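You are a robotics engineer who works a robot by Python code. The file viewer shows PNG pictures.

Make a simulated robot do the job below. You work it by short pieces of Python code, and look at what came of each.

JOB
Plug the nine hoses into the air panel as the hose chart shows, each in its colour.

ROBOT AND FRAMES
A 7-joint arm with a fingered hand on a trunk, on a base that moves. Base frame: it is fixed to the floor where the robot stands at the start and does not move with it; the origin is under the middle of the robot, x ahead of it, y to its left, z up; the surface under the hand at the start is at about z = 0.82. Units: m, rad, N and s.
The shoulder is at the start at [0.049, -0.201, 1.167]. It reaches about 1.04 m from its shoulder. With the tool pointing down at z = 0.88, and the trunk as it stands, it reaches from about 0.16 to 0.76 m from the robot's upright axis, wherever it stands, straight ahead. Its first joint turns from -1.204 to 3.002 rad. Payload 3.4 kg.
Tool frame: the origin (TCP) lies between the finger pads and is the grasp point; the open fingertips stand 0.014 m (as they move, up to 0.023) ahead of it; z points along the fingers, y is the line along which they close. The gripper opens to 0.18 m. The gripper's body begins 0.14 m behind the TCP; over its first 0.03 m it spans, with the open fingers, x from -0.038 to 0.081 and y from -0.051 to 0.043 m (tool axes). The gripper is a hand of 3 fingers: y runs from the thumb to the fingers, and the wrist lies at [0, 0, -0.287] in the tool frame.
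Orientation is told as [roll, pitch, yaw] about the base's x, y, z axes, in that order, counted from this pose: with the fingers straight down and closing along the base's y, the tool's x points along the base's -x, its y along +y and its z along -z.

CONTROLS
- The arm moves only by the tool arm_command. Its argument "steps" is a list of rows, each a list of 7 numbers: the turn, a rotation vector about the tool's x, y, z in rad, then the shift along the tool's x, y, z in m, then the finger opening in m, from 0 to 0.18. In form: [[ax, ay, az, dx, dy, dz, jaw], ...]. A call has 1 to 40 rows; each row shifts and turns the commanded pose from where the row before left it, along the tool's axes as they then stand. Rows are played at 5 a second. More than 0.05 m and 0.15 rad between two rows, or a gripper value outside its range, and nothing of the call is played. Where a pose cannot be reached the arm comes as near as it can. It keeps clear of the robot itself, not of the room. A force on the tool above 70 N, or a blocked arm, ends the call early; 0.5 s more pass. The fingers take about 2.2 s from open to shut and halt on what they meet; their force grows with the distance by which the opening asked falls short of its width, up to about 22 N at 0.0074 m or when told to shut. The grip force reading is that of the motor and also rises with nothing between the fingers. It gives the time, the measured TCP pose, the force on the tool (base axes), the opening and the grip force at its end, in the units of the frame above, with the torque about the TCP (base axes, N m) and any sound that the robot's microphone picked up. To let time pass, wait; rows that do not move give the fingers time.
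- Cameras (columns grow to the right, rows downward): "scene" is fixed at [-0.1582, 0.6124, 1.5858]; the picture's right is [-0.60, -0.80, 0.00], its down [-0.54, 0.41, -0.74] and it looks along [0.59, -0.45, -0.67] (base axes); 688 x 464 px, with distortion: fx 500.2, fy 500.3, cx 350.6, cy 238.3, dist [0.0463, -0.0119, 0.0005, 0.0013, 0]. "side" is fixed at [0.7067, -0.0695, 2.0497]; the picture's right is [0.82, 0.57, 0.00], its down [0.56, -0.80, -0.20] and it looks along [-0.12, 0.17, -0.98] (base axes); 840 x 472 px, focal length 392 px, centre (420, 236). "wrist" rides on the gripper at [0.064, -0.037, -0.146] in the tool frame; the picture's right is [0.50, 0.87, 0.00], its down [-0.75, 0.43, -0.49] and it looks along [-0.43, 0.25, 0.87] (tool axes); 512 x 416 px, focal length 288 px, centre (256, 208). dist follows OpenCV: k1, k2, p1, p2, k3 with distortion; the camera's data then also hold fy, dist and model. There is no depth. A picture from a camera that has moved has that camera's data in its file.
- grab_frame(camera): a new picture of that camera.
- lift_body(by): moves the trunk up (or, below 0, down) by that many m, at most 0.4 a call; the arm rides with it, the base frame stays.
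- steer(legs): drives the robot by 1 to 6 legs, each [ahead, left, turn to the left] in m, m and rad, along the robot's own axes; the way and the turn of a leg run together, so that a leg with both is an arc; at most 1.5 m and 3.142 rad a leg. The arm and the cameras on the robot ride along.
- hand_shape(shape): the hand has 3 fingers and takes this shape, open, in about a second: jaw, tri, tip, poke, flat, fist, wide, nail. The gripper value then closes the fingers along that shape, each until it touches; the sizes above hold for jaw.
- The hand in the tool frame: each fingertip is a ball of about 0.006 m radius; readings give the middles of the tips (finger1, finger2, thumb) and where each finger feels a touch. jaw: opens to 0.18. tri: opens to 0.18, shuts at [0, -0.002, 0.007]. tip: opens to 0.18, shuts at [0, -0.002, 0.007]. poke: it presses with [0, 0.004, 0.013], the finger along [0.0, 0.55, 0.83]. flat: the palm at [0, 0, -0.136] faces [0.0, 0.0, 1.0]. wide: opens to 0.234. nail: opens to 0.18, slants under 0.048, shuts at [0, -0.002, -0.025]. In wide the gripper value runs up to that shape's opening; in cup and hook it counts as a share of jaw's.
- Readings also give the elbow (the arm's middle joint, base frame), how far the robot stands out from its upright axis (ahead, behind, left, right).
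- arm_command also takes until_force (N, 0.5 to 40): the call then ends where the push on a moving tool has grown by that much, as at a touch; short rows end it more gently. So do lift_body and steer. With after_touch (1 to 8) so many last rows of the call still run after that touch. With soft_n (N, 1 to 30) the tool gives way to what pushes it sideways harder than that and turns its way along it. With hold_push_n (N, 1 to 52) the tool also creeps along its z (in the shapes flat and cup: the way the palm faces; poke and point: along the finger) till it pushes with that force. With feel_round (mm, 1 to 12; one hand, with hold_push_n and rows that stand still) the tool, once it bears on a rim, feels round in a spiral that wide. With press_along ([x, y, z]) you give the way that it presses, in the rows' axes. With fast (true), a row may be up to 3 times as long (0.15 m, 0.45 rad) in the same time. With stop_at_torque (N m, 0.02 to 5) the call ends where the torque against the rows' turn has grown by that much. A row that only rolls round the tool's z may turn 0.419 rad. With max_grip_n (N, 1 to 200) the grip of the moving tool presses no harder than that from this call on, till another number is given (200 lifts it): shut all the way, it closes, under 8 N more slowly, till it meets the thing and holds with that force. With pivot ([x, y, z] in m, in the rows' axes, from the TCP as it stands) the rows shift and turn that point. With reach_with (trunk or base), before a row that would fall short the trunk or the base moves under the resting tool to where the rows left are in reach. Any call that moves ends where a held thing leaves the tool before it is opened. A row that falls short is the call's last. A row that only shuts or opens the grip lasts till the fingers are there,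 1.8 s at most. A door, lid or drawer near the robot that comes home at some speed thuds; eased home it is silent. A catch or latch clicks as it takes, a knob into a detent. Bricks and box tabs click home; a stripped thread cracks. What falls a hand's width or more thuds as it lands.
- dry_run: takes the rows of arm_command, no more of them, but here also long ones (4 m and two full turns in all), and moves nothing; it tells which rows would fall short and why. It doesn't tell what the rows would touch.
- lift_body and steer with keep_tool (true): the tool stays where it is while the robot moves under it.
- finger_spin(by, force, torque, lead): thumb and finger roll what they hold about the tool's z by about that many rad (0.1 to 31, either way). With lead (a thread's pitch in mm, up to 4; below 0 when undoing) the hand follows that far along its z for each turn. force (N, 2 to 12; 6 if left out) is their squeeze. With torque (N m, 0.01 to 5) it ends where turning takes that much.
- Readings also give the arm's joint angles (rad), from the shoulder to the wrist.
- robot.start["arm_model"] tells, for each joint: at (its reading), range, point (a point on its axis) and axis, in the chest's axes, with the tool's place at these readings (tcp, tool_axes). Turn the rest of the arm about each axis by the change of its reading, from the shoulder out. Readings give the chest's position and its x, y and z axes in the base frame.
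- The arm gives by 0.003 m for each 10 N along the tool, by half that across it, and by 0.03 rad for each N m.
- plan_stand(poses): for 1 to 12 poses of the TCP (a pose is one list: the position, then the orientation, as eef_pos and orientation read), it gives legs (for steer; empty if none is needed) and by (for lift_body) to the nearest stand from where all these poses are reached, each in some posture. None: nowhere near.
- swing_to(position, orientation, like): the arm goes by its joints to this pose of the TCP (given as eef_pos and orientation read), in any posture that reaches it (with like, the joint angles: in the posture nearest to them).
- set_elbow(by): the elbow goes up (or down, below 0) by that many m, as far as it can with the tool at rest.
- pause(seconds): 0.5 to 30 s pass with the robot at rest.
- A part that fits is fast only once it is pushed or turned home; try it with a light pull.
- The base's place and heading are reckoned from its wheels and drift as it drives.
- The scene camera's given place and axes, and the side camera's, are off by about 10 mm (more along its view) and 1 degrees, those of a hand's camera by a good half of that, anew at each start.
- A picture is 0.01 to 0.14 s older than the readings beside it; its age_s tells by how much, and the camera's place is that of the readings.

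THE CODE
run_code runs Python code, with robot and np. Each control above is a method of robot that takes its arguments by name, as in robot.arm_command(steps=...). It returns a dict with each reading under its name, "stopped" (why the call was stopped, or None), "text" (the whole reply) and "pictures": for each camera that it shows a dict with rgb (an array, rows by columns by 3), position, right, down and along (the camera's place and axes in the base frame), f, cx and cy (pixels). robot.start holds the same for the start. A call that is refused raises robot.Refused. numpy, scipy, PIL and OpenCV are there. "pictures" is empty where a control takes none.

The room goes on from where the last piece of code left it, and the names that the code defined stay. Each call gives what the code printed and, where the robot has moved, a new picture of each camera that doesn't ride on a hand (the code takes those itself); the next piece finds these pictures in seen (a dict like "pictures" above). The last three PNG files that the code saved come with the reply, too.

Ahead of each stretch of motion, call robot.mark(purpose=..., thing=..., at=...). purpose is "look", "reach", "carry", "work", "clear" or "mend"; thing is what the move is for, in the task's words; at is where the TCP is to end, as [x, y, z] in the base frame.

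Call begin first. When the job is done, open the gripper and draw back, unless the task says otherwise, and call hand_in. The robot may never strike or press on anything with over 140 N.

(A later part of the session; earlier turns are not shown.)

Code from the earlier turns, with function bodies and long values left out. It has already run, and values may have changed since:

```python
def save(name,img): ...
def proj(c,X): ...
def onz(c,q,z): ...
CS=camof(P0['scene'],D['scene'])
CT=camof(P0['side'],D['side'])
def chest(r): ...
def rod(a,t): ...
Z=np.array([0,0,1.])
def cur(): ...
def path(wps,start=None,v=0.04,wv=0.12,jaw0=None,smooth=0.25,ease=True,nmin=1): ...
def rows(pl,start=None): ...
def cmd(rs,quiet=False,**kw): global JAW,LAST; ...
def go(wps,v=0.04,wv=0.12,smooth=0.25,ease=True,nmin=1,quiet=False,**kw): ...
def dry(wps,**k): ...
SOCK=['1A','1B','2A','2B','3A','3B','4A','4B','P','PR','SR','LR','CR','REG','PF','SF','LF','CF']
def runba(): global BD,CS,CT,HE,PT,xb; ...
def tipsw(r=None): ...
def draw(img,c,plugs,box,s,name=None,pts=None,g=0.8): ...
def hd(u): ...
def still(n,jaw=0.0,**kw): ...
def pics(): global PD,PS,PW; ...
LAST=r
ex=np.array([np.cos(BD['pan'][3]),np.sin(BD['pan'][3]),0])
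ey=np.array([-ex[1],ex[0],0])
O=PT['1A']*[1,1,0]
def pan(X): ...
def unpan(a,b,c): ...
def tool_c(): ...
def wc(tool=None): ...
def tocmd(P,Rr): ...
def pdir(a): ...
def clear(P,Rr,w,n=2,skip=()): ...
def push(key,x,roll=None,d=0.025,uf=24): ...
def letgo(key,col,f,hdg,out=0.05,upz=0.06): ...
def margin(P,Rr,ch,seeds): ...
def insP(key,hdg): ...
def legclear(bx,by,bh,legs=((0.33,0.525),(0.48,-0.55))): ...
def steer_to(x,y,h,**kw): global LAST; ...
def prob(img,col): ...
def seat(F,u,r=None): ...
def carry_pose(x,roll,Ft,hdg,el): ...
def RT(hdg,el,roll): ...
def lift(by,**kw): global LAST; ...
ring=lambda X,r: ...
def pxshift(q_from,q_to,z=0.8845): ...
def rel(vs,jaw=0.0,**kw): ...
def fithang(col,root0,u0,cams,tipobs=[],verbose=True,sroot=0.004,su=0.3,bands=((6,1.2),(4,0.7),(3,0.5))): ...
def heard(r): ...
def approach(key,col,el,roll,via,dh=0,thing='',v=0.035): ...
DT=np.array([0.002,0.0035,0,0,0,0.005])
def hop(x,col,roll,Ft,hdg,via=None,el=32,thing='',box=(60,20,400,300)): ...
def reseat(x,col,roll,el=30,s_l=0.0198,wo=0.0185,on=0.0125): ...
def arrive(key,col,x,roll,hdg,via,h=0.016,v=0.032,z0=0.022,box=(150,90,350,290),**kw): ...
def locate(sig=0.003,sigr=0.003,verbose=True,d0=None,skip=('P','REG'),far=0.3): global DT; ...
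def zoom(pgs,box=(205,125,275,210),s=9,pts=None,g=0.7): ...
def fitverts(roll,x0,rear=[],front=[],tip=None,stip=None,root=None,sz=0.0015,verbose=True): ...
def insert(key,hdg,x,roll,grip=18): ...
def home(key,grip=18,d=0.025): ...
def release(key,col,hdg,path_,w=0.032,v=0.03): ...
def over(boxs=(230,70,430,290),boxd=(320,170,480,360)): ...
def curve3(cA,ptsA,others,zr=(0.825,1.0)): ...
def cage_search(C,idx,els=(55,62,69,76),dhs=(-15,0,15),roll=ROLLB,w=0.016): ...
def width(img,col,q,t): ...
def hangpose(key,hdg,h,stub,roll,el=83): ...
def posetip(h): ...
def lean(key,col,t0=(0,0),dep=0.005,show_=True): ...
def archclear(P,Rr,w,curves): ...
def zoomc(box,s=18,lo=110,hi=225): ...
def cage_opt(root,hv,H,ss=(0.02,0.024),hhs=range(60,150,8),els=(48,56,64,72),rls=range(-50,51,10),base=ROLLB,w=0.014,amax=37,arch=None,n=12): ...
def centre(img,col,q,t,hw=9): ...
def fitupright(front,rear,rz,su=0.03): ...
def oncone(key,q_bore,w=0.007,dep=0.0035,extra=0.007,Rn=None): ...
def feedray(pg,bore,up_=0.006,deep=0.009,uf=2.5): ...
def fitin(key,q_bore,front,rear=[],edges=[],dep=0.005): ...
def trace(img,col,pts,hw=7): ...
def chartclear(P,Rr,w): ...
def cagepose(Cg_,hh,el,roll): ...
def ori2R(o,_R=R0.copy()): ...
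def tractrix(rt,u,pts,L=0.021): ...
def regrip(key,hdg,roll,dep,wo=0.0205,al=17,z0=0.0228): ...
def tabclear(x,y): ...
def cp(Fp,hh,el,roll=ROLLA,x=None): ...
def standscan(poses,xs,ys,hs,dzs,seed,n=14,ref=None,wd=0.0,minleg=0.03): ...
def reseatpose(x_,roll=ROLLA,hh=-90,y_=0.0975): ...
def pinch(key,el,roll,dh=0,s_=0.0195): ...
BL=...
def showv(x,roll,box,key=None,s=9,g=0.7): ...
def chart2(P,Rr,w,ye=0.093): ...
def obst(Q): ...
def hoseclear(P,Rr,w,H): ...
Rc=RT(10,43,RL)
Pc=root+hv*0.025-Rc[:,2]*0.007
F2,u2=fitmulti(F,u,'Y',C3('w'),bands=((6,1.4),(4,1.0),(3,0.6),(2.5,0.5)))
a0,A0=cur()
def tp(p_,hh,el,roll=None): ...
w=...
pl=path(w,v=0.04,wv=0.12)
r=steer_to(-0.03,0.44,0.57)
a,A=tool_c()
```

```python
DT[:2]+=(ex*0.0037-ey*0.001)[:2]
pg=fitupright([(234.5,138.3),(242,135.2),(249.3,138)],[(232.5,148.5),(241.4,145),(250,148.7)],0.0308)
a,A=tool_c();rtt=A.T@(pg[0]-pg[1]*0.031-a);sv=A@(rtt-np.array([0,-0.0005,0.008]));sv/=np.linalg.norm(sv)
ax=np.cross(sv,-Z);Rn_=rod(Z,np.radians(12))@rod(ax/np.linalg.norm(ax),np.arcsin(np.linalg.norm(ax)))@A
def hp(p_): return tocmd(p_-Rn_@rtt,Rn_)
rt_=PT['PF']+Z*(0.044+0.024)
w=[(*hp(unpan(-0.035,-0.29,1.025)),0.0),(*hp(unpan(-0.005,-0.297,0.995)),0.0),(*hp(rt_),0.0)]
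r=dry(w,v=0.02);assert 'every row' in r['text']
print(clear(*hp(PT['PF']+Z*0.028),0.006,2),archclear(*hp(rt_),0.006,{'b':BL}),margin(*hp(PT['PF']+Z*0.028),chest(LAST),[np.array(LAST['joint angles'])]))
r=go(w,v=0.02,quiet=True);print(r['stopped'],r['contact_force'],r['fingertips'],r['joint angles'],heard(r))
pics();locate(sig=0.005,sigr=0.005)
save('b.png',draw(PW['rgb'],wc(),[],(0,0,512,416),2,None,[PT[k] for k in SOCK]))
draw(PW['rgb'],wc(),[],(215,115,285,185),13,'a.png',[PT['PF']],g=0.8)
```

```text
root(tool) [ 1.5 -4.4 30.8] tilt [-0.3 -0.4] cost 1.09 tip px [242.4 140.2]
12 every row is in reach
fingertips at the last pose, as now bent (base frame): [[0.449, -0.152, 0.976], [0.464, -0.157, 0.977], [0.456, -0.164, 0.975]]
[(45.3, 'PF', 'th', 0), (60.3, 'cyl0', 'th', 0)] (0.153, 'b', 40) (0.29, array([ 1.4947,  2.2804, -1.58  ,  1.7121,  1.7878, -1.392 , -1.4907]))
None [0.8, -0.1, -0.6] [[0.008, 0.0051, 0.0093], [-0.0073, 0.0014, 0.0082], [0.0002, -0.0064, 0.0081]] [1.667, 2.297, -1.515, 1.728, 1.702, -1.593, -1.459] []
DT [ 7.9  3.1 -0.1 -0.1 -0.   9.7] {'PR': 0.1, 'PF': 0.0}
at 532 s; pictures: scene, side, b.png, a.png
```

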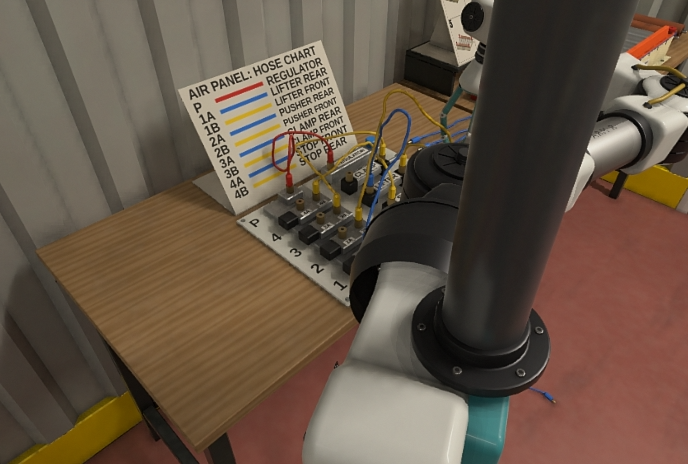

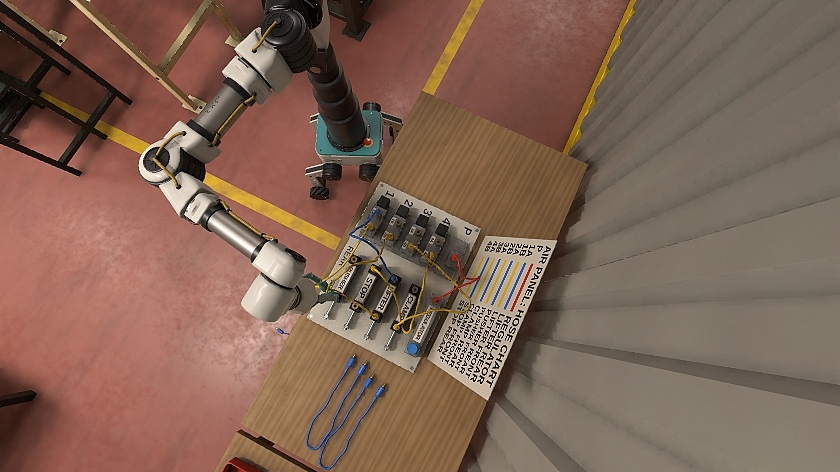

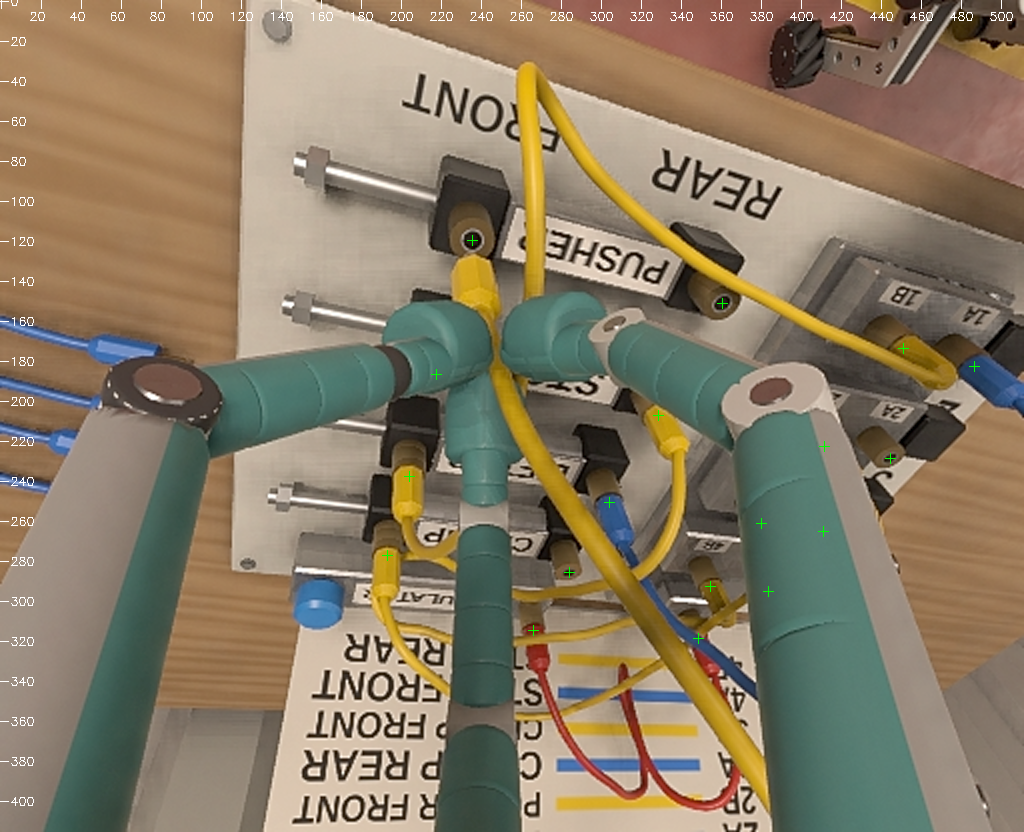

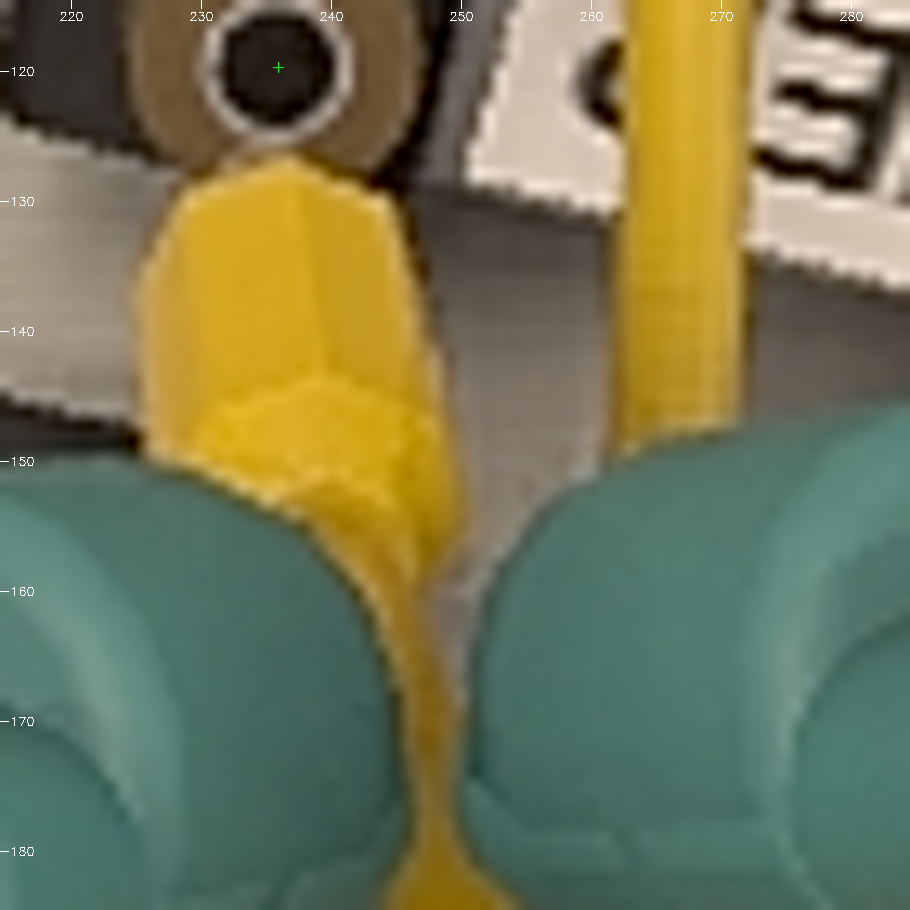

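```python
fr=[(228.5,129.6),(236.7,126.4),(244.5,129.9),(225,137)];re=[(229.8,146.6),(239.2,143),(247.5,146.8),(250.2,155)]
a,A=tool_c()
for rz in (0.027,0.034,0.0305):
    pg=fitupright(fr,re,rz);v_=pg[0]-pg[1]*0.031-(a+A@np.array([0,-0.0005,0.008]))
    print('  stub',round(1000*np.linalg.norm(v_),1),'tilt',np.degrees(np.arccos(-v_[2]/np.linalg.norm(v_))).round(1),'toward',round(hd(v_)-hd(ex)),'tip off',(1000*(pan(pg[0]+pg[1]*0.015)-pan(PT['PF']))).round(1))
print(proj(wc(),PT['PF']))
zoom([pg],box=(215,108,275,170),s=11,pts=[PT['PF'],pg[0]+pg[1]*0.015])
```

```text
root(tool) [ 2.4 -6.5 27. ] tilt [-0.8  0.3] cost 1.4 tip px [235.1 128.3]
  stub 20.1 tilt 8.0 toward -126 tip off [-2.9 -3.1 25.9]
root(tool) [ 0.3 -5.5 33.9] tilt [-1.5 -0.5] cost 3.89 tip px [234.9 128.1]
  stub 26.4 tilt 3.5 toward -32 tip off [-0.5 -2.2 19.4]
root(tool) [ 1.3 -6.  30.5] tilt [-1.1 -0.1] cost 2.15 tip px [235.  128.2]
  stub 23.2 tilt 3.9 toward -94 tip off [-1.7 -2.6 22.7]
[235.893  119.7228]
at 532 s; pictures: a.png
```

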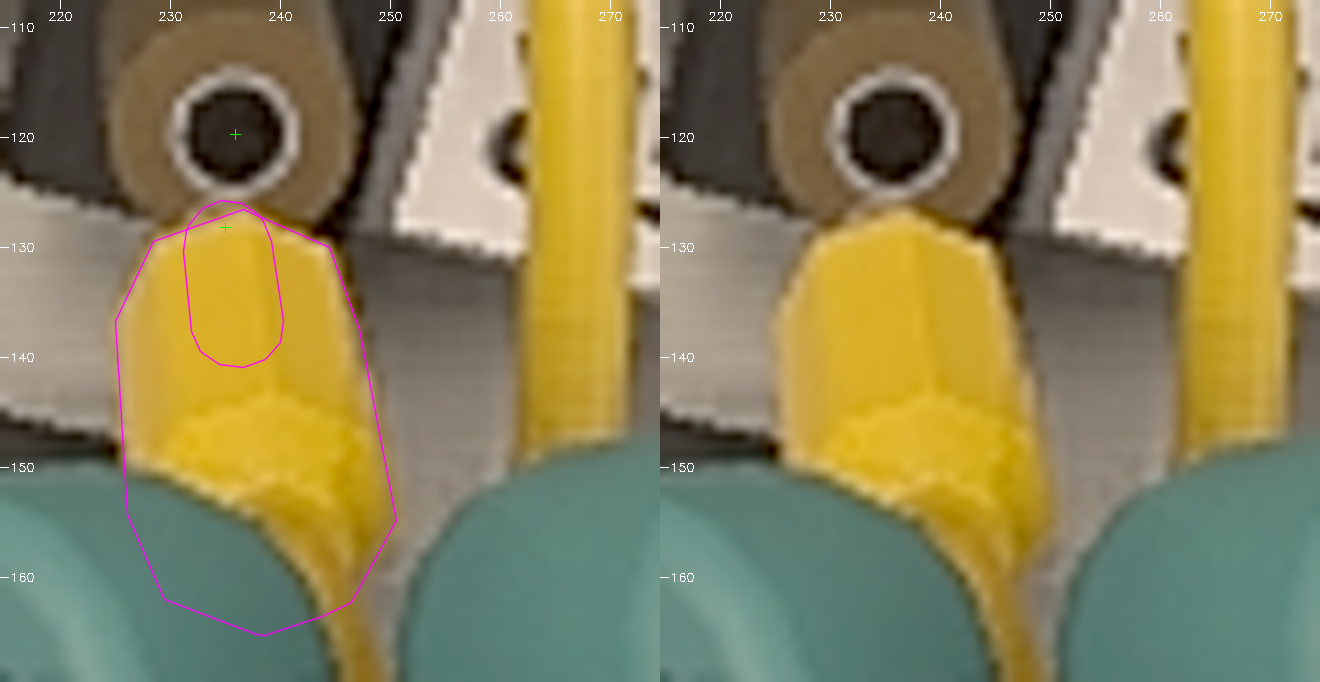

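```python
robot.mark(purpose='work',thing='push the yellow plug into socket PUSHER FRONT',at=[float(v) for v in cur()[0]-Z*0.038])
pg=fitupright(fr,re,0.0295);pgt=(A.T@(pg[0]-a),A.T@pg[1])
r=feedray(pg,PT['PF'],up_=0.006,deep=0.009,uf=3.0)
pics();a,A=tool_c();pg2=(a+A@pgt[0],A@pgt[1],pg[2],pg[3])
zoom([pg2],box=(215,108,275,175),s=11,pts=[PT['PF']])
save('b.png',draw(PW['rgb'],wc(),[],(100,0,450,300),3,None,[PT[k] for k in SOCK]))
```

```text
root(tool) [ 1.6 -6.1 29.5] tilt [-1.  0.] cost 1.81 tip px [235.  128.2]
tip depth mm 9.1 [0.1, -1.0, 2.1] False [[0.0072, 0.0057, 0.0087], [-0.0073, 0.0014, 0.0082], [0.0002, -0.0064, 0.0081]] []
at 535 s; pictures: scene, side, a.png, b.png
```

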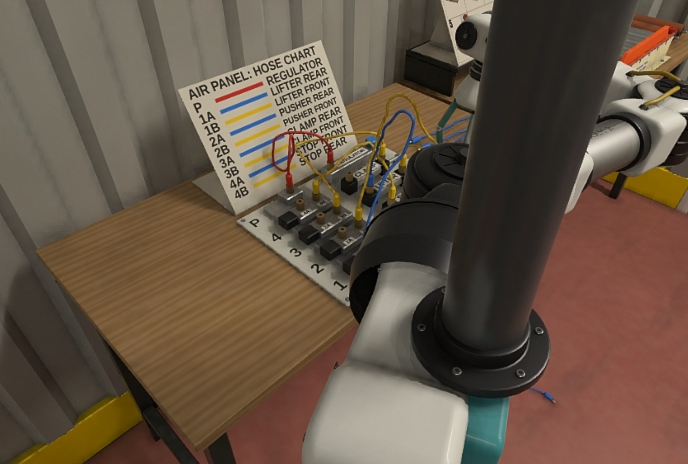

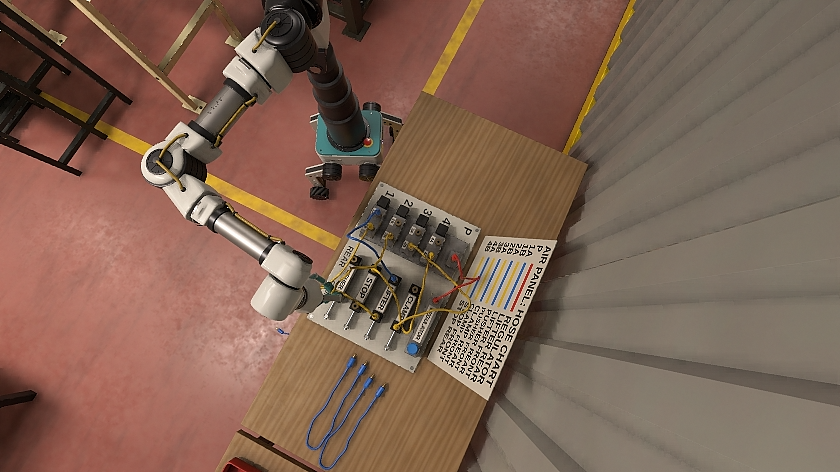

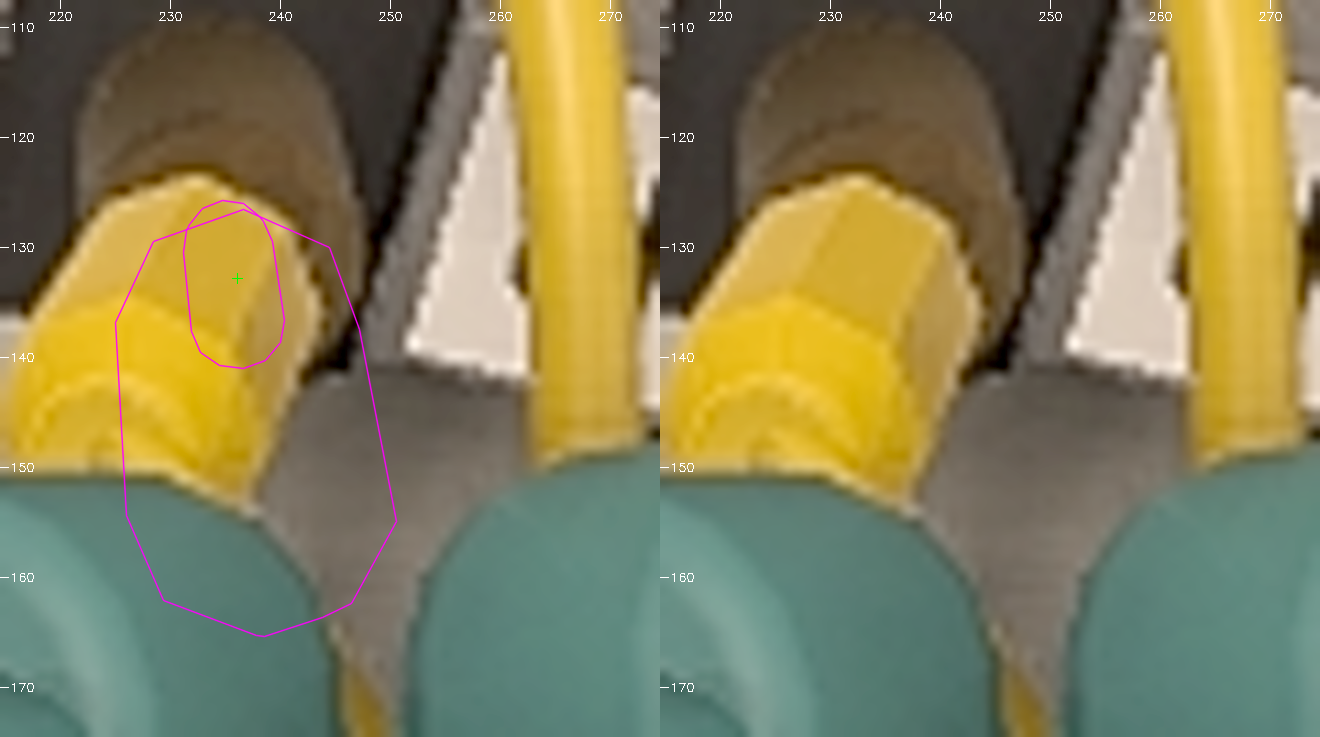

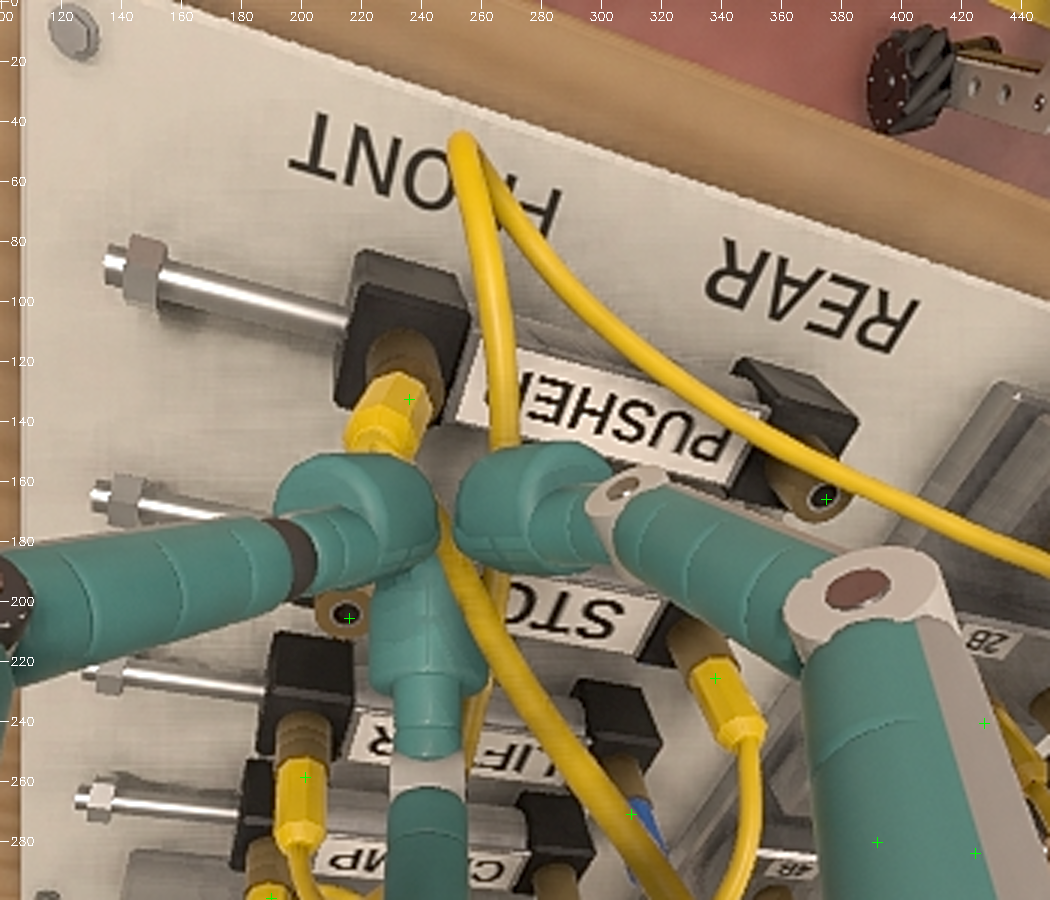

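```python
pg,bore=fitin('PF',(235.3,131.2),[(224,126.3),(232.5,123.2),(240.5,127.8),(243.7,136.5)],rear=[(217,137.5),(226.5,134.3),(235.5,139.5)])
a,A=tool_c();cg=a+A@np.array([0,-0.0005,0.008]);rt=pg[0]-pg[1]*0.03
print('cage off',(1000*(pan(cg)-pan(bore))).round(1),'stub',np.linalg.norm(cg-rt),'tool z',pan(O+A[:,2])-pan(O))
zoom([pg],box=(210,108,270,170),s=11,pts=[bore])
```

```text
dep 4.0 tilt deg [ -4.3 -13.3] root off [-3.2 -9.7 38.9] cost 4.69
cage off [ 2.9  2.4 59.1] stub 0.023627266572560413 tool z [ 0.1077  0.1504 -0.9827]
at 535 s; pictures: a.png
```

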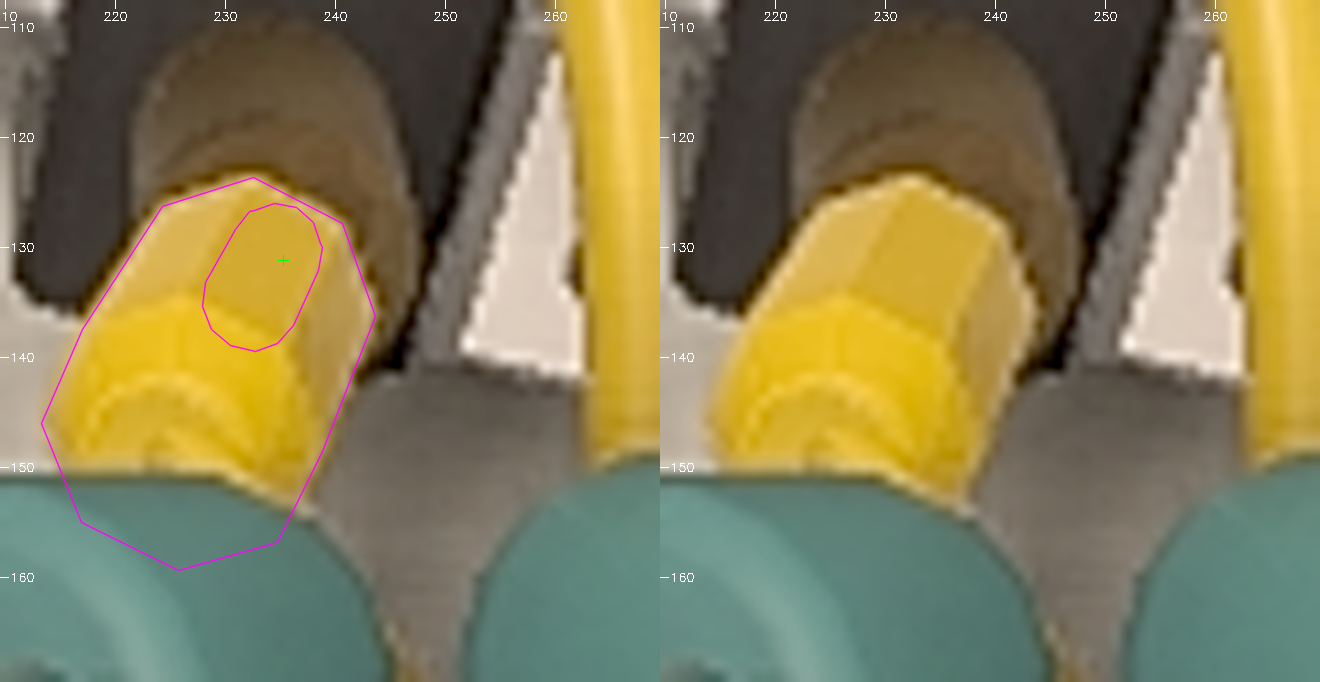

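```python
def cagemove(dv,tiltdir=None,deg=0,n=3,**kw):
    a0,A0=cur();cg=a0+A0@np.array([0,-0.0005,0.008]);R_=A0
    if deg: ax=np.cross(-Z,tiltdir);R_=rod(ax/np.linalg.norm(ax),np.radians(deg))@A0
    P_=cg+dv-R_@np.array([0,-0.0005,0.008])
    r=cmd(rows(path([(P_,R_,0.0)],v=1,wv=1,ease=False,nmin=n)),quiet=True,**kw);print(r['contact_force'],bool(r['stopped']),heard(r),r['fingertips']);return r
dl=(ex*0.35+ey*0.94)
r=cagemove(dl*0.003,dl,11,n=4)
pics();a,A=tool_c();print('cage off',(1000*(pan(a+A@np.array([0,-0.0005,0.008]))-pan(bore))).round(1),proj(wc(),bore))
draw(PW['rgb'],wc(),[],(205,100,285,175),12,'a.png',[bore],g=0.8)
```

```text
[0.2, -1.2, 1.3] False [] [[0.0068, 0.006, 0.0091], [-0.0071, 0.0019, 0.0093], [-0.0004, -0.0057, 0.0084]]
cage off [ 5.1  5.2 59.4] [218.8733 120.307 ]
at 536 s; pictures: scene, side, a.png
```

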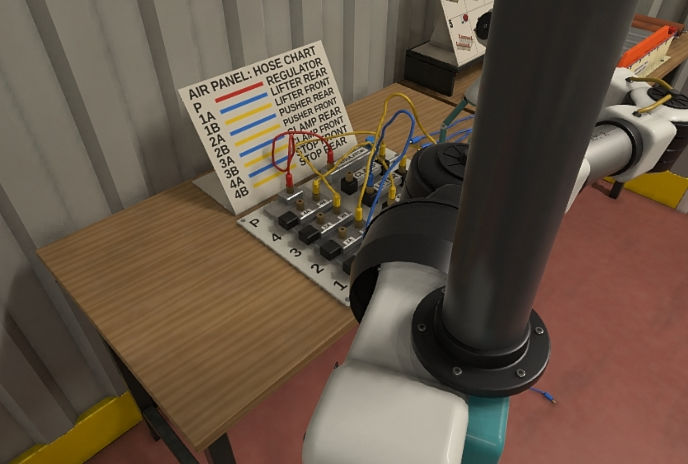

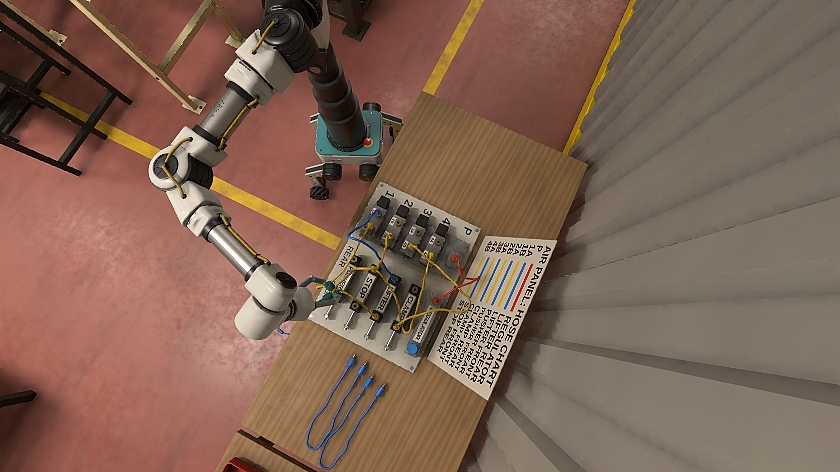

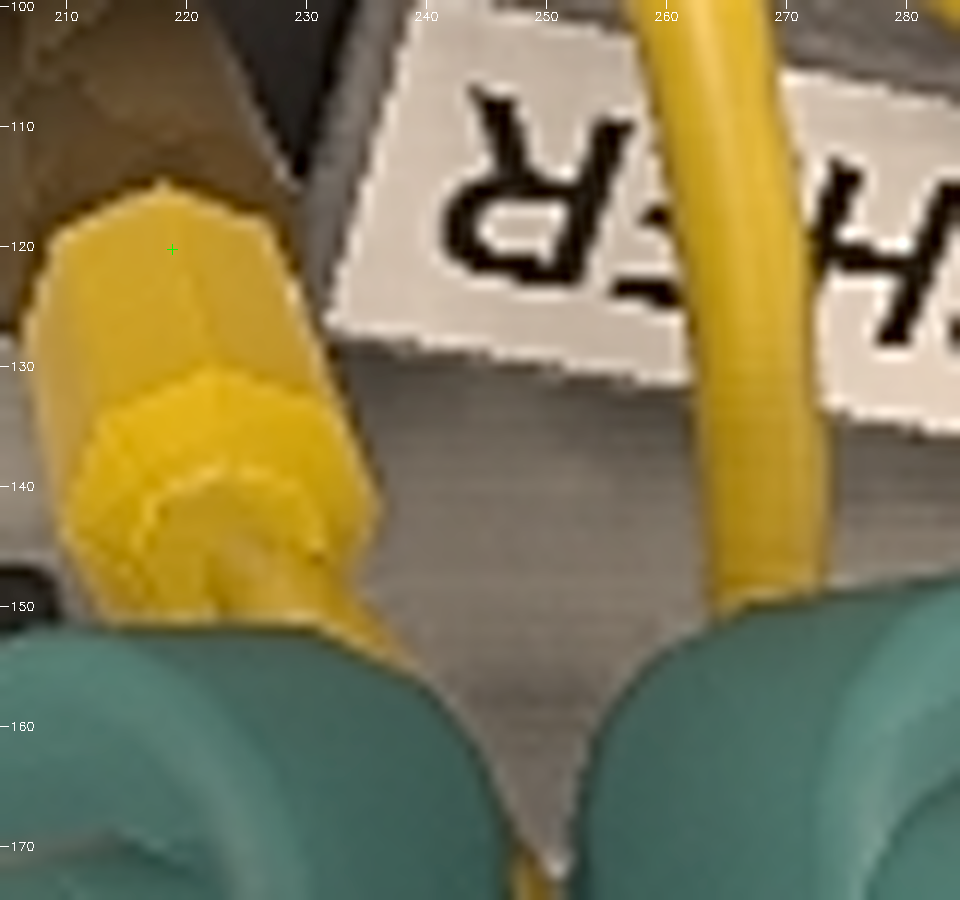

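```python
def inspect_in(key,qb,fr,re,dep=0.005,box=(200,100,270,170)):
    pg,bore=fitin(key,qb,fr,rear=re,dep=dep)
    a,A=tool_c();cg=a+A@np.array([0,-0.0005,0.008]);rt=pg[0]-pg[1]*0.03;v_=rt-cg
    print('cage off',(1000*(pan(cg)-pan(bore))).round(1),'stub',round(1000*np.linalg.norm(v_),1),'tilt',np.degrees(np.arccos(-v_[2]/np.linalg.norm(v_))).round(1),'toward',round(hd(v_)-hd(ex)))
    zoom([pg],box=box,s=10,pts=[bore],g=0.6);return pg,bore
pg,b2=inspect_in('PF',proj(wc(),bore),[(209,119.3),(218.2,114.8),(226.7,118),(206.3,127.5)],[(212.5,134),(222.5,130),(231.8,133.3),(236,141.7),(209.3,143)],box=(195,95,265,165))
```

```text
dep 2.9 tilt deg [-6.2 -6.3] root off [-4.2 -5.9 40.6] cost 7.11
cage off [ 5.1  5.2 59.4] stub 23.0 tilt 39.2 toward -130
at 536 s; pictures: a.png
```

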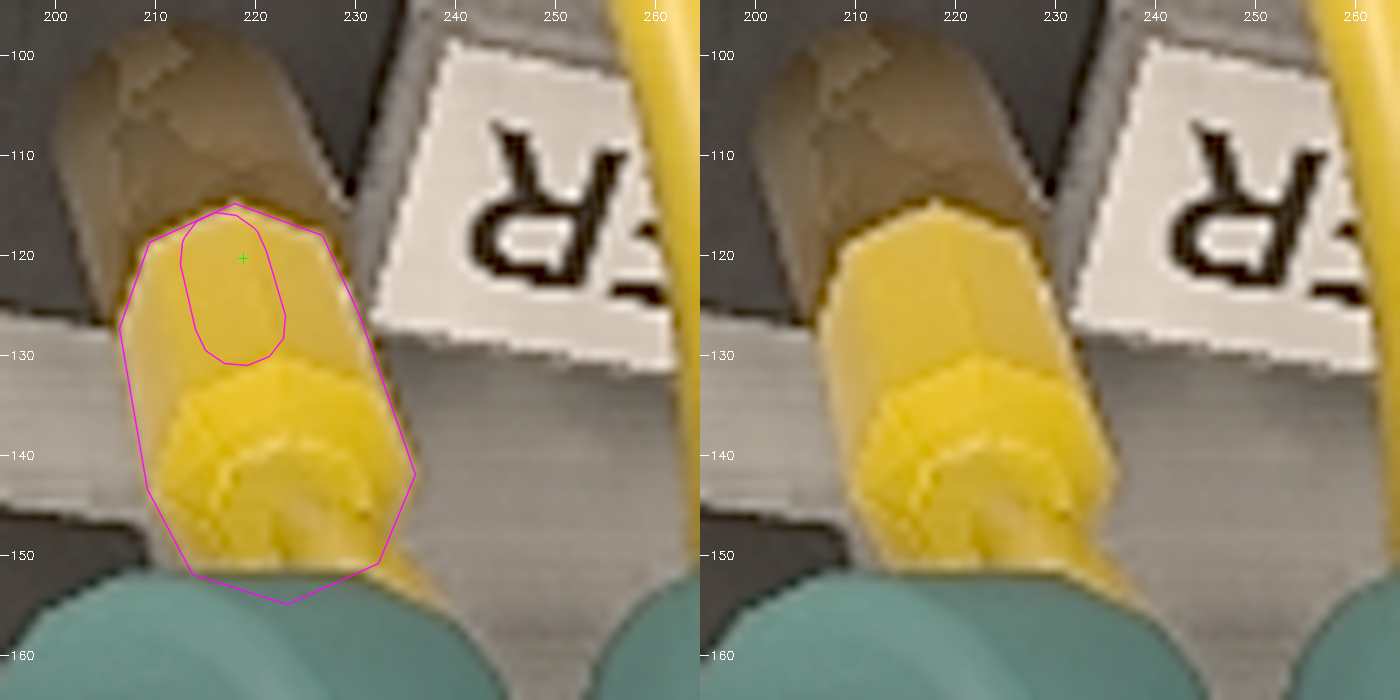

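```python
r=cagemove(-ex*0.0045-ey*0.005+Z*0.004,n=3)
r=still(1,0.0,max_grip_n=20,quiet=True);print(r['contact_force'],r['grasp_force'],r['fingertips'])
pics();a,A=tool_c();print('cage off',(1000*(pan(a+A@np.array([0,-0.0005,0.008]))-pan(bore))).round(1),proj(wc(),bore))
draw(PW['rgb'],wc(),[],(205,100,285,175),12,'a.png',[bore],g=0.7)
```

```text
[1.1, 0.4, 1.5] False [] [[0.0068, 0.006, 0.0091], [-0.0071, 0.0019, 0.0093], [-0.0004, -0.0057, 0.0084]]
[-0.7, 0.2, 0.5] 20.3 [[0.0068, 0.006, 0.0091], [-0.0056, 0.0015, 0.0077], [0.0001, -0.0038, 0.0073]]
cage off [-1.3 -0.9 63.4] [223.9228 127.0982]
at 540 s; pictures: scene, side, a.png
```

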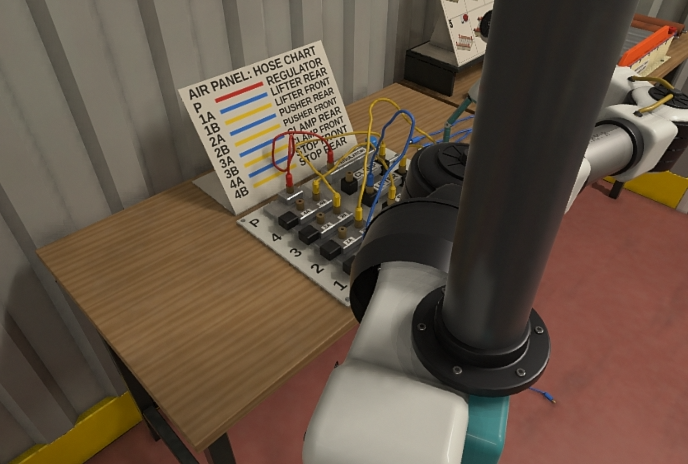

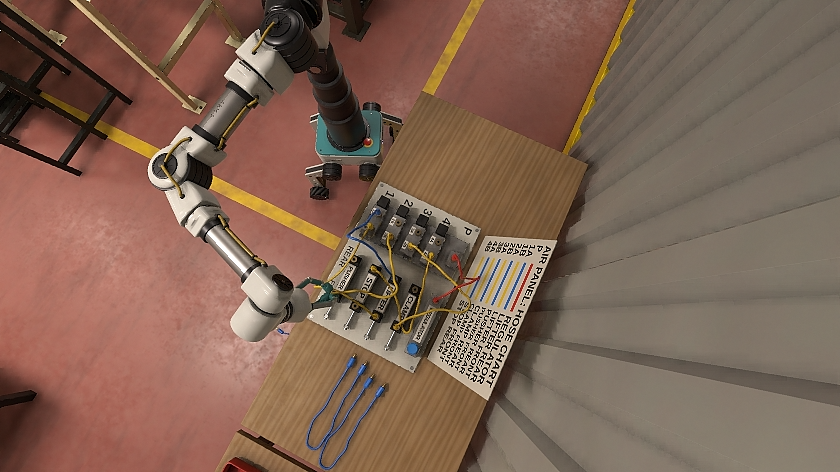

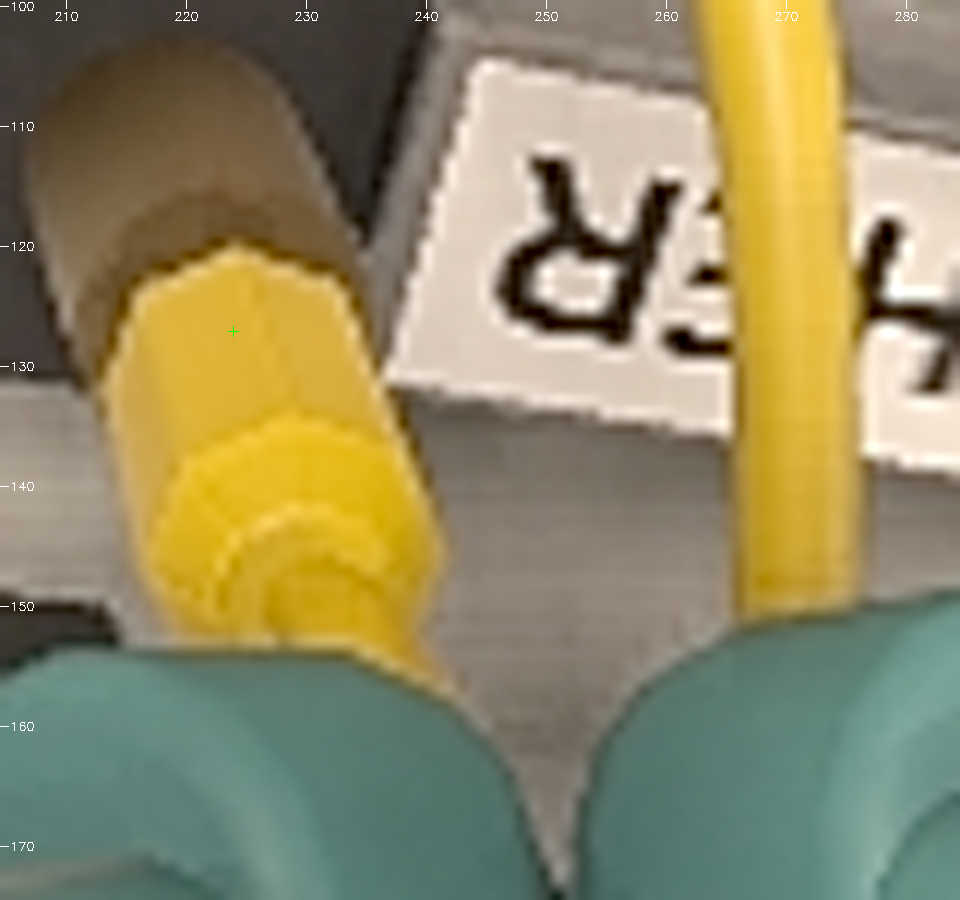

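```python
pg,b2=inspect_in('PF',(222.8,127.3),[(215.5,124),(224.2,120),(232.7,123.3),(212.8,132)],[(219.5,138),(228.7,133.8),(237.5,137),(241.3,145.3),(216.2,146.5)],box=(200,100,270,170))
for dp in (0.002,0.004,0.006,0.008):
    a,A=tool_c();c=wc();rt=onz(c,(230,149.5),0.8845+0.044-dp);cg=a+A@np.array([0,-0.0005,0.008]);print(dp,(1000*(pan(rt)-pan(b2))).round(1),np.linalg.norm(rt-cg).round(4))
save('b.png',np.hstack([draw(PS['rgb'],CS,[],(340,70,480,240),5),draw(PD['rgb'],CT,[],(290,190,430,360),5)]))
```

```text
dep 5.4 tilt deg [-7.7 -6.7] root off [-5.6 -4.5 38. ] cost 3.93
cage off [-1.6 -0.1 63.4] stub 25.1 tilt 14.1 toward -132
0.002 [-7.2 -5.6 42. ] 0.0228
0.004 [-6.  -4.9 40. ] 0.0243
0.006 [-4.9 -4.1 38. ] 0.0259
0.008 [-3.7 -3.4 36. ] 0.0277
at 540 s; pictures: a.png, b.png
```

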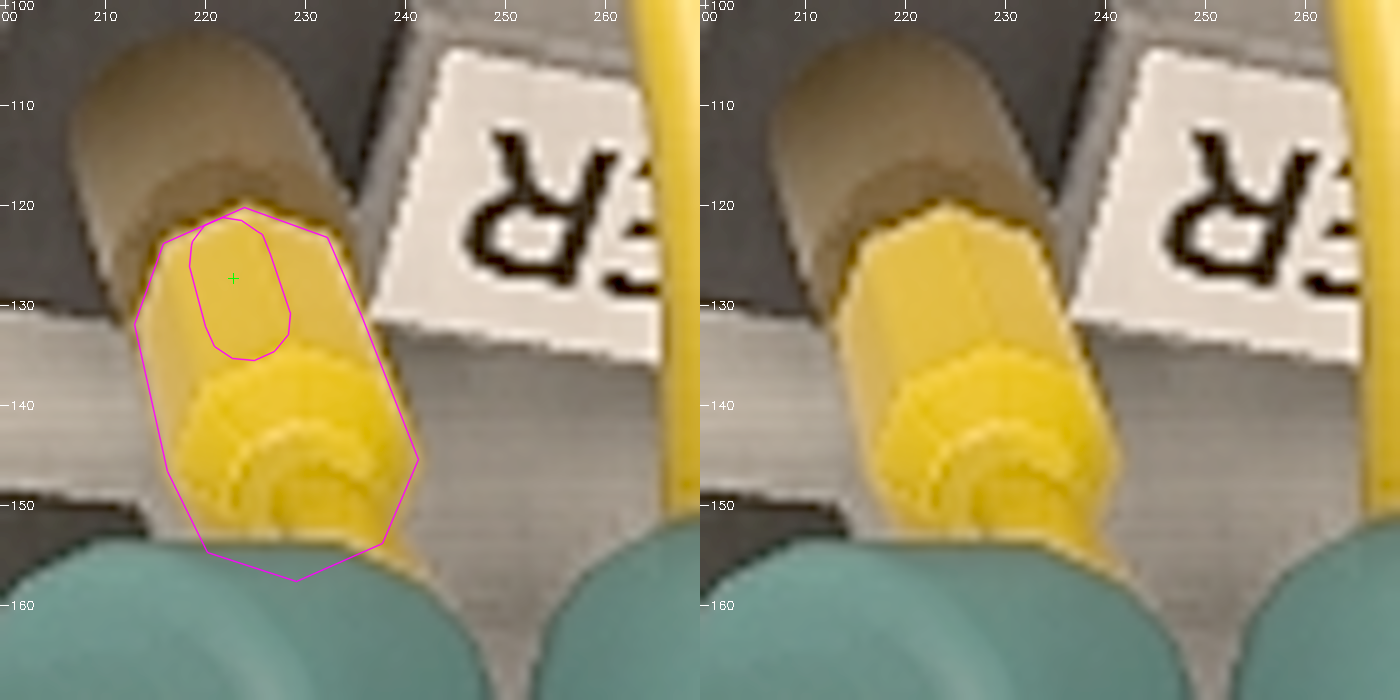

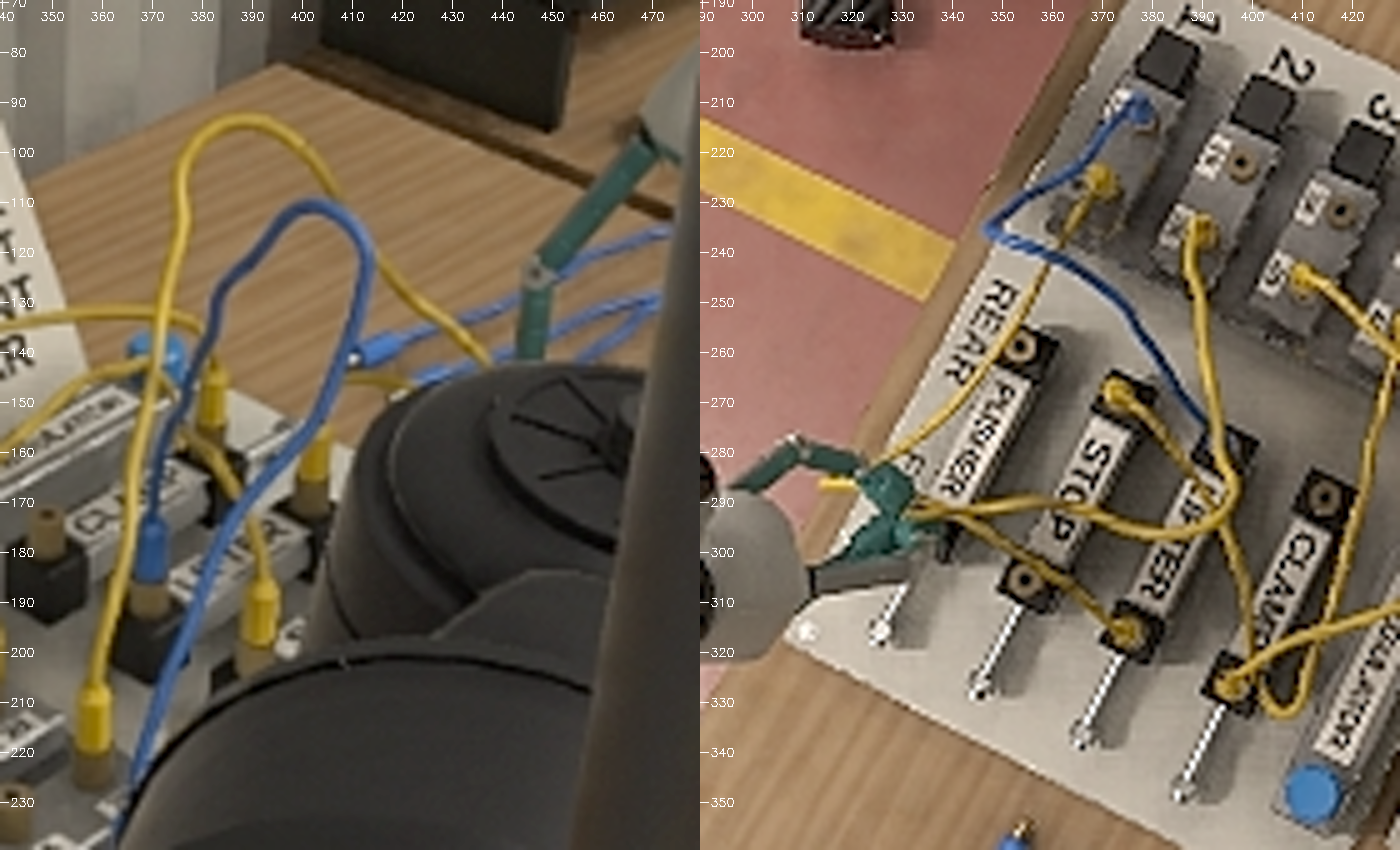

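```python
bore=b2;dl=pdir(45)
a0,A0=cur();ax=np.cross(-Z,dl);print(margin(a0,rod(ax,np.radians(7))@A0,chest(LAST),[np.array(LAST['joint angles'])]))
r=cagemove(ex*0.0042+ey*0.0038-Z*0.001,dl,7,n=3)
pics();a,A=tool_c();print('cage off',(1000*(pan(a+A@np.array([0,-0.0005,0.008]))-pan(bore))).round(1),proj(wc(),bore))
draw(PW['rgb'],wc(),[],(195,90,275,170),12,'a.png',[bore,bore+Z*0.01,bore+Z*0.035,bore+Z*0.039],g=0.7)
```

```text
(0.3, array([ 1.4521,  2.2621, -1.6081,  1.4398,  2.1731, -1.381 , -1.8136]))
[0.2, -0.1, 0.0] False [] [[0.0049, 0.0067, 0.008], [-0.0069, -0.0026, 0.0077], [-0.0005, -0.0022, 0.0059]]
cage off [ 2.9  2.7 61.6] [215.5756 114.8008]
at 541 s; pictures: scene, side, a.png
```

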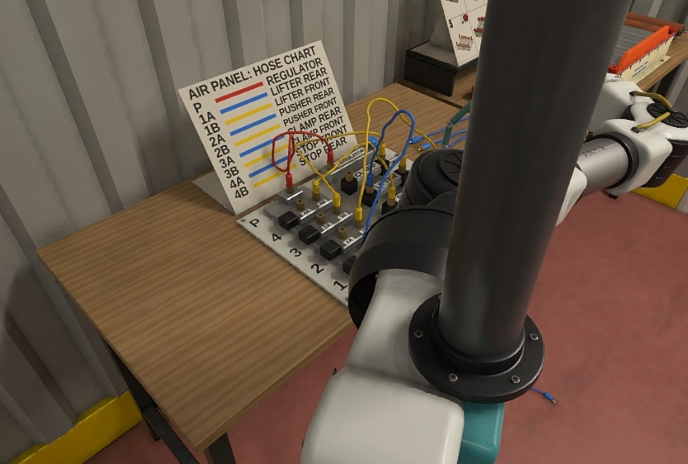

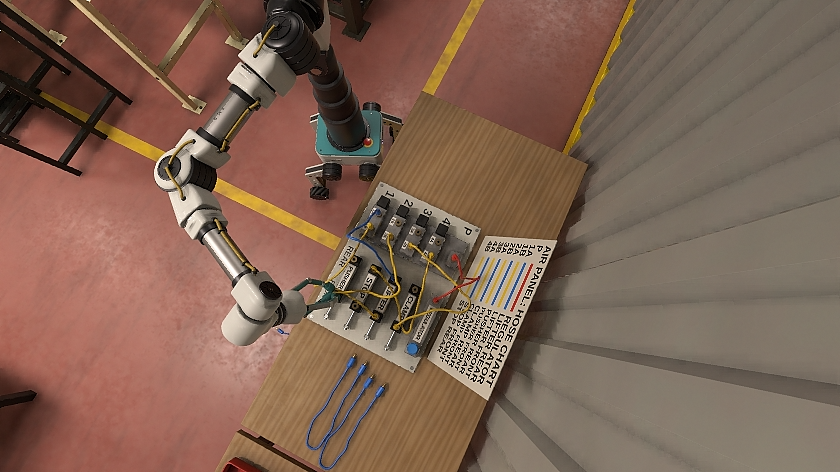

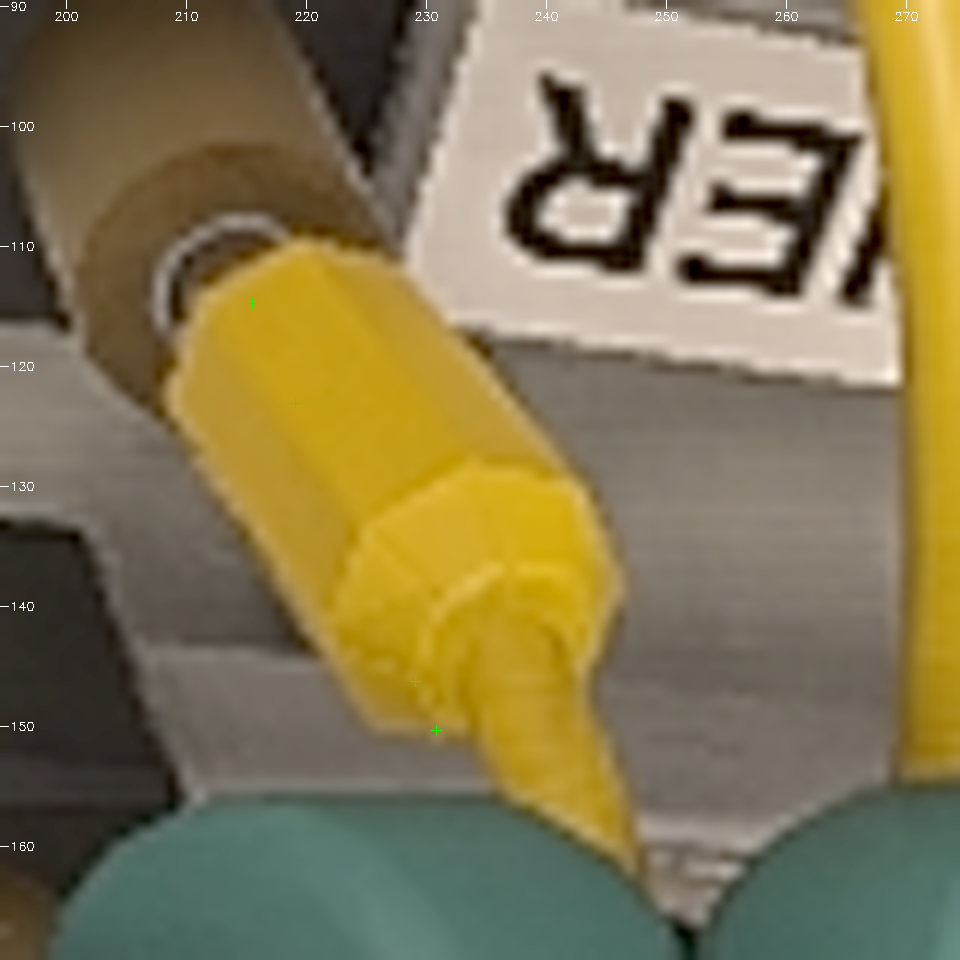

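```python
pg,b2=inspect_in('PF',(214.6,114.5),[(211,113.5),(219,109.2),(227.7,111.3),(208.5,122.5)],[(225,132.5),(234,127.7),(243,129.8),(246.3,138.5),(221.7,141.5),(225.5,150)],box=(195,95,265,165))
print([l for l in LAST['text'].split('\n') if 'touch' in l or 'tips' in l],(1000*(pan(tipsw()+DT[:3])-pan(b2))).round(1))
draw(PW['rgb'],wc(),[],(170,90,350,290),5,'b.png',None,g=0.7)
```

```text
dep 4.8 tilt deg [-7.3  4.3] root off [-5.5  2.7 38.8] cost 9.67
cage off [ 3.   3.4 61.6] stub 23.5 tilt 21.7 toward -176
['fingertips: [[0.0049, 0.0067, 0.008], [-0.0069, -0.0026, 0.0077], [-0.0005, -0.0022, 0.0059]]'] [[-0.3 11.1 64.2]
 [ 9.1 -0.4 61.9]
 [ 2.7  0.9 62.8]]
at 541 s; pictures: a.png, b.png
```

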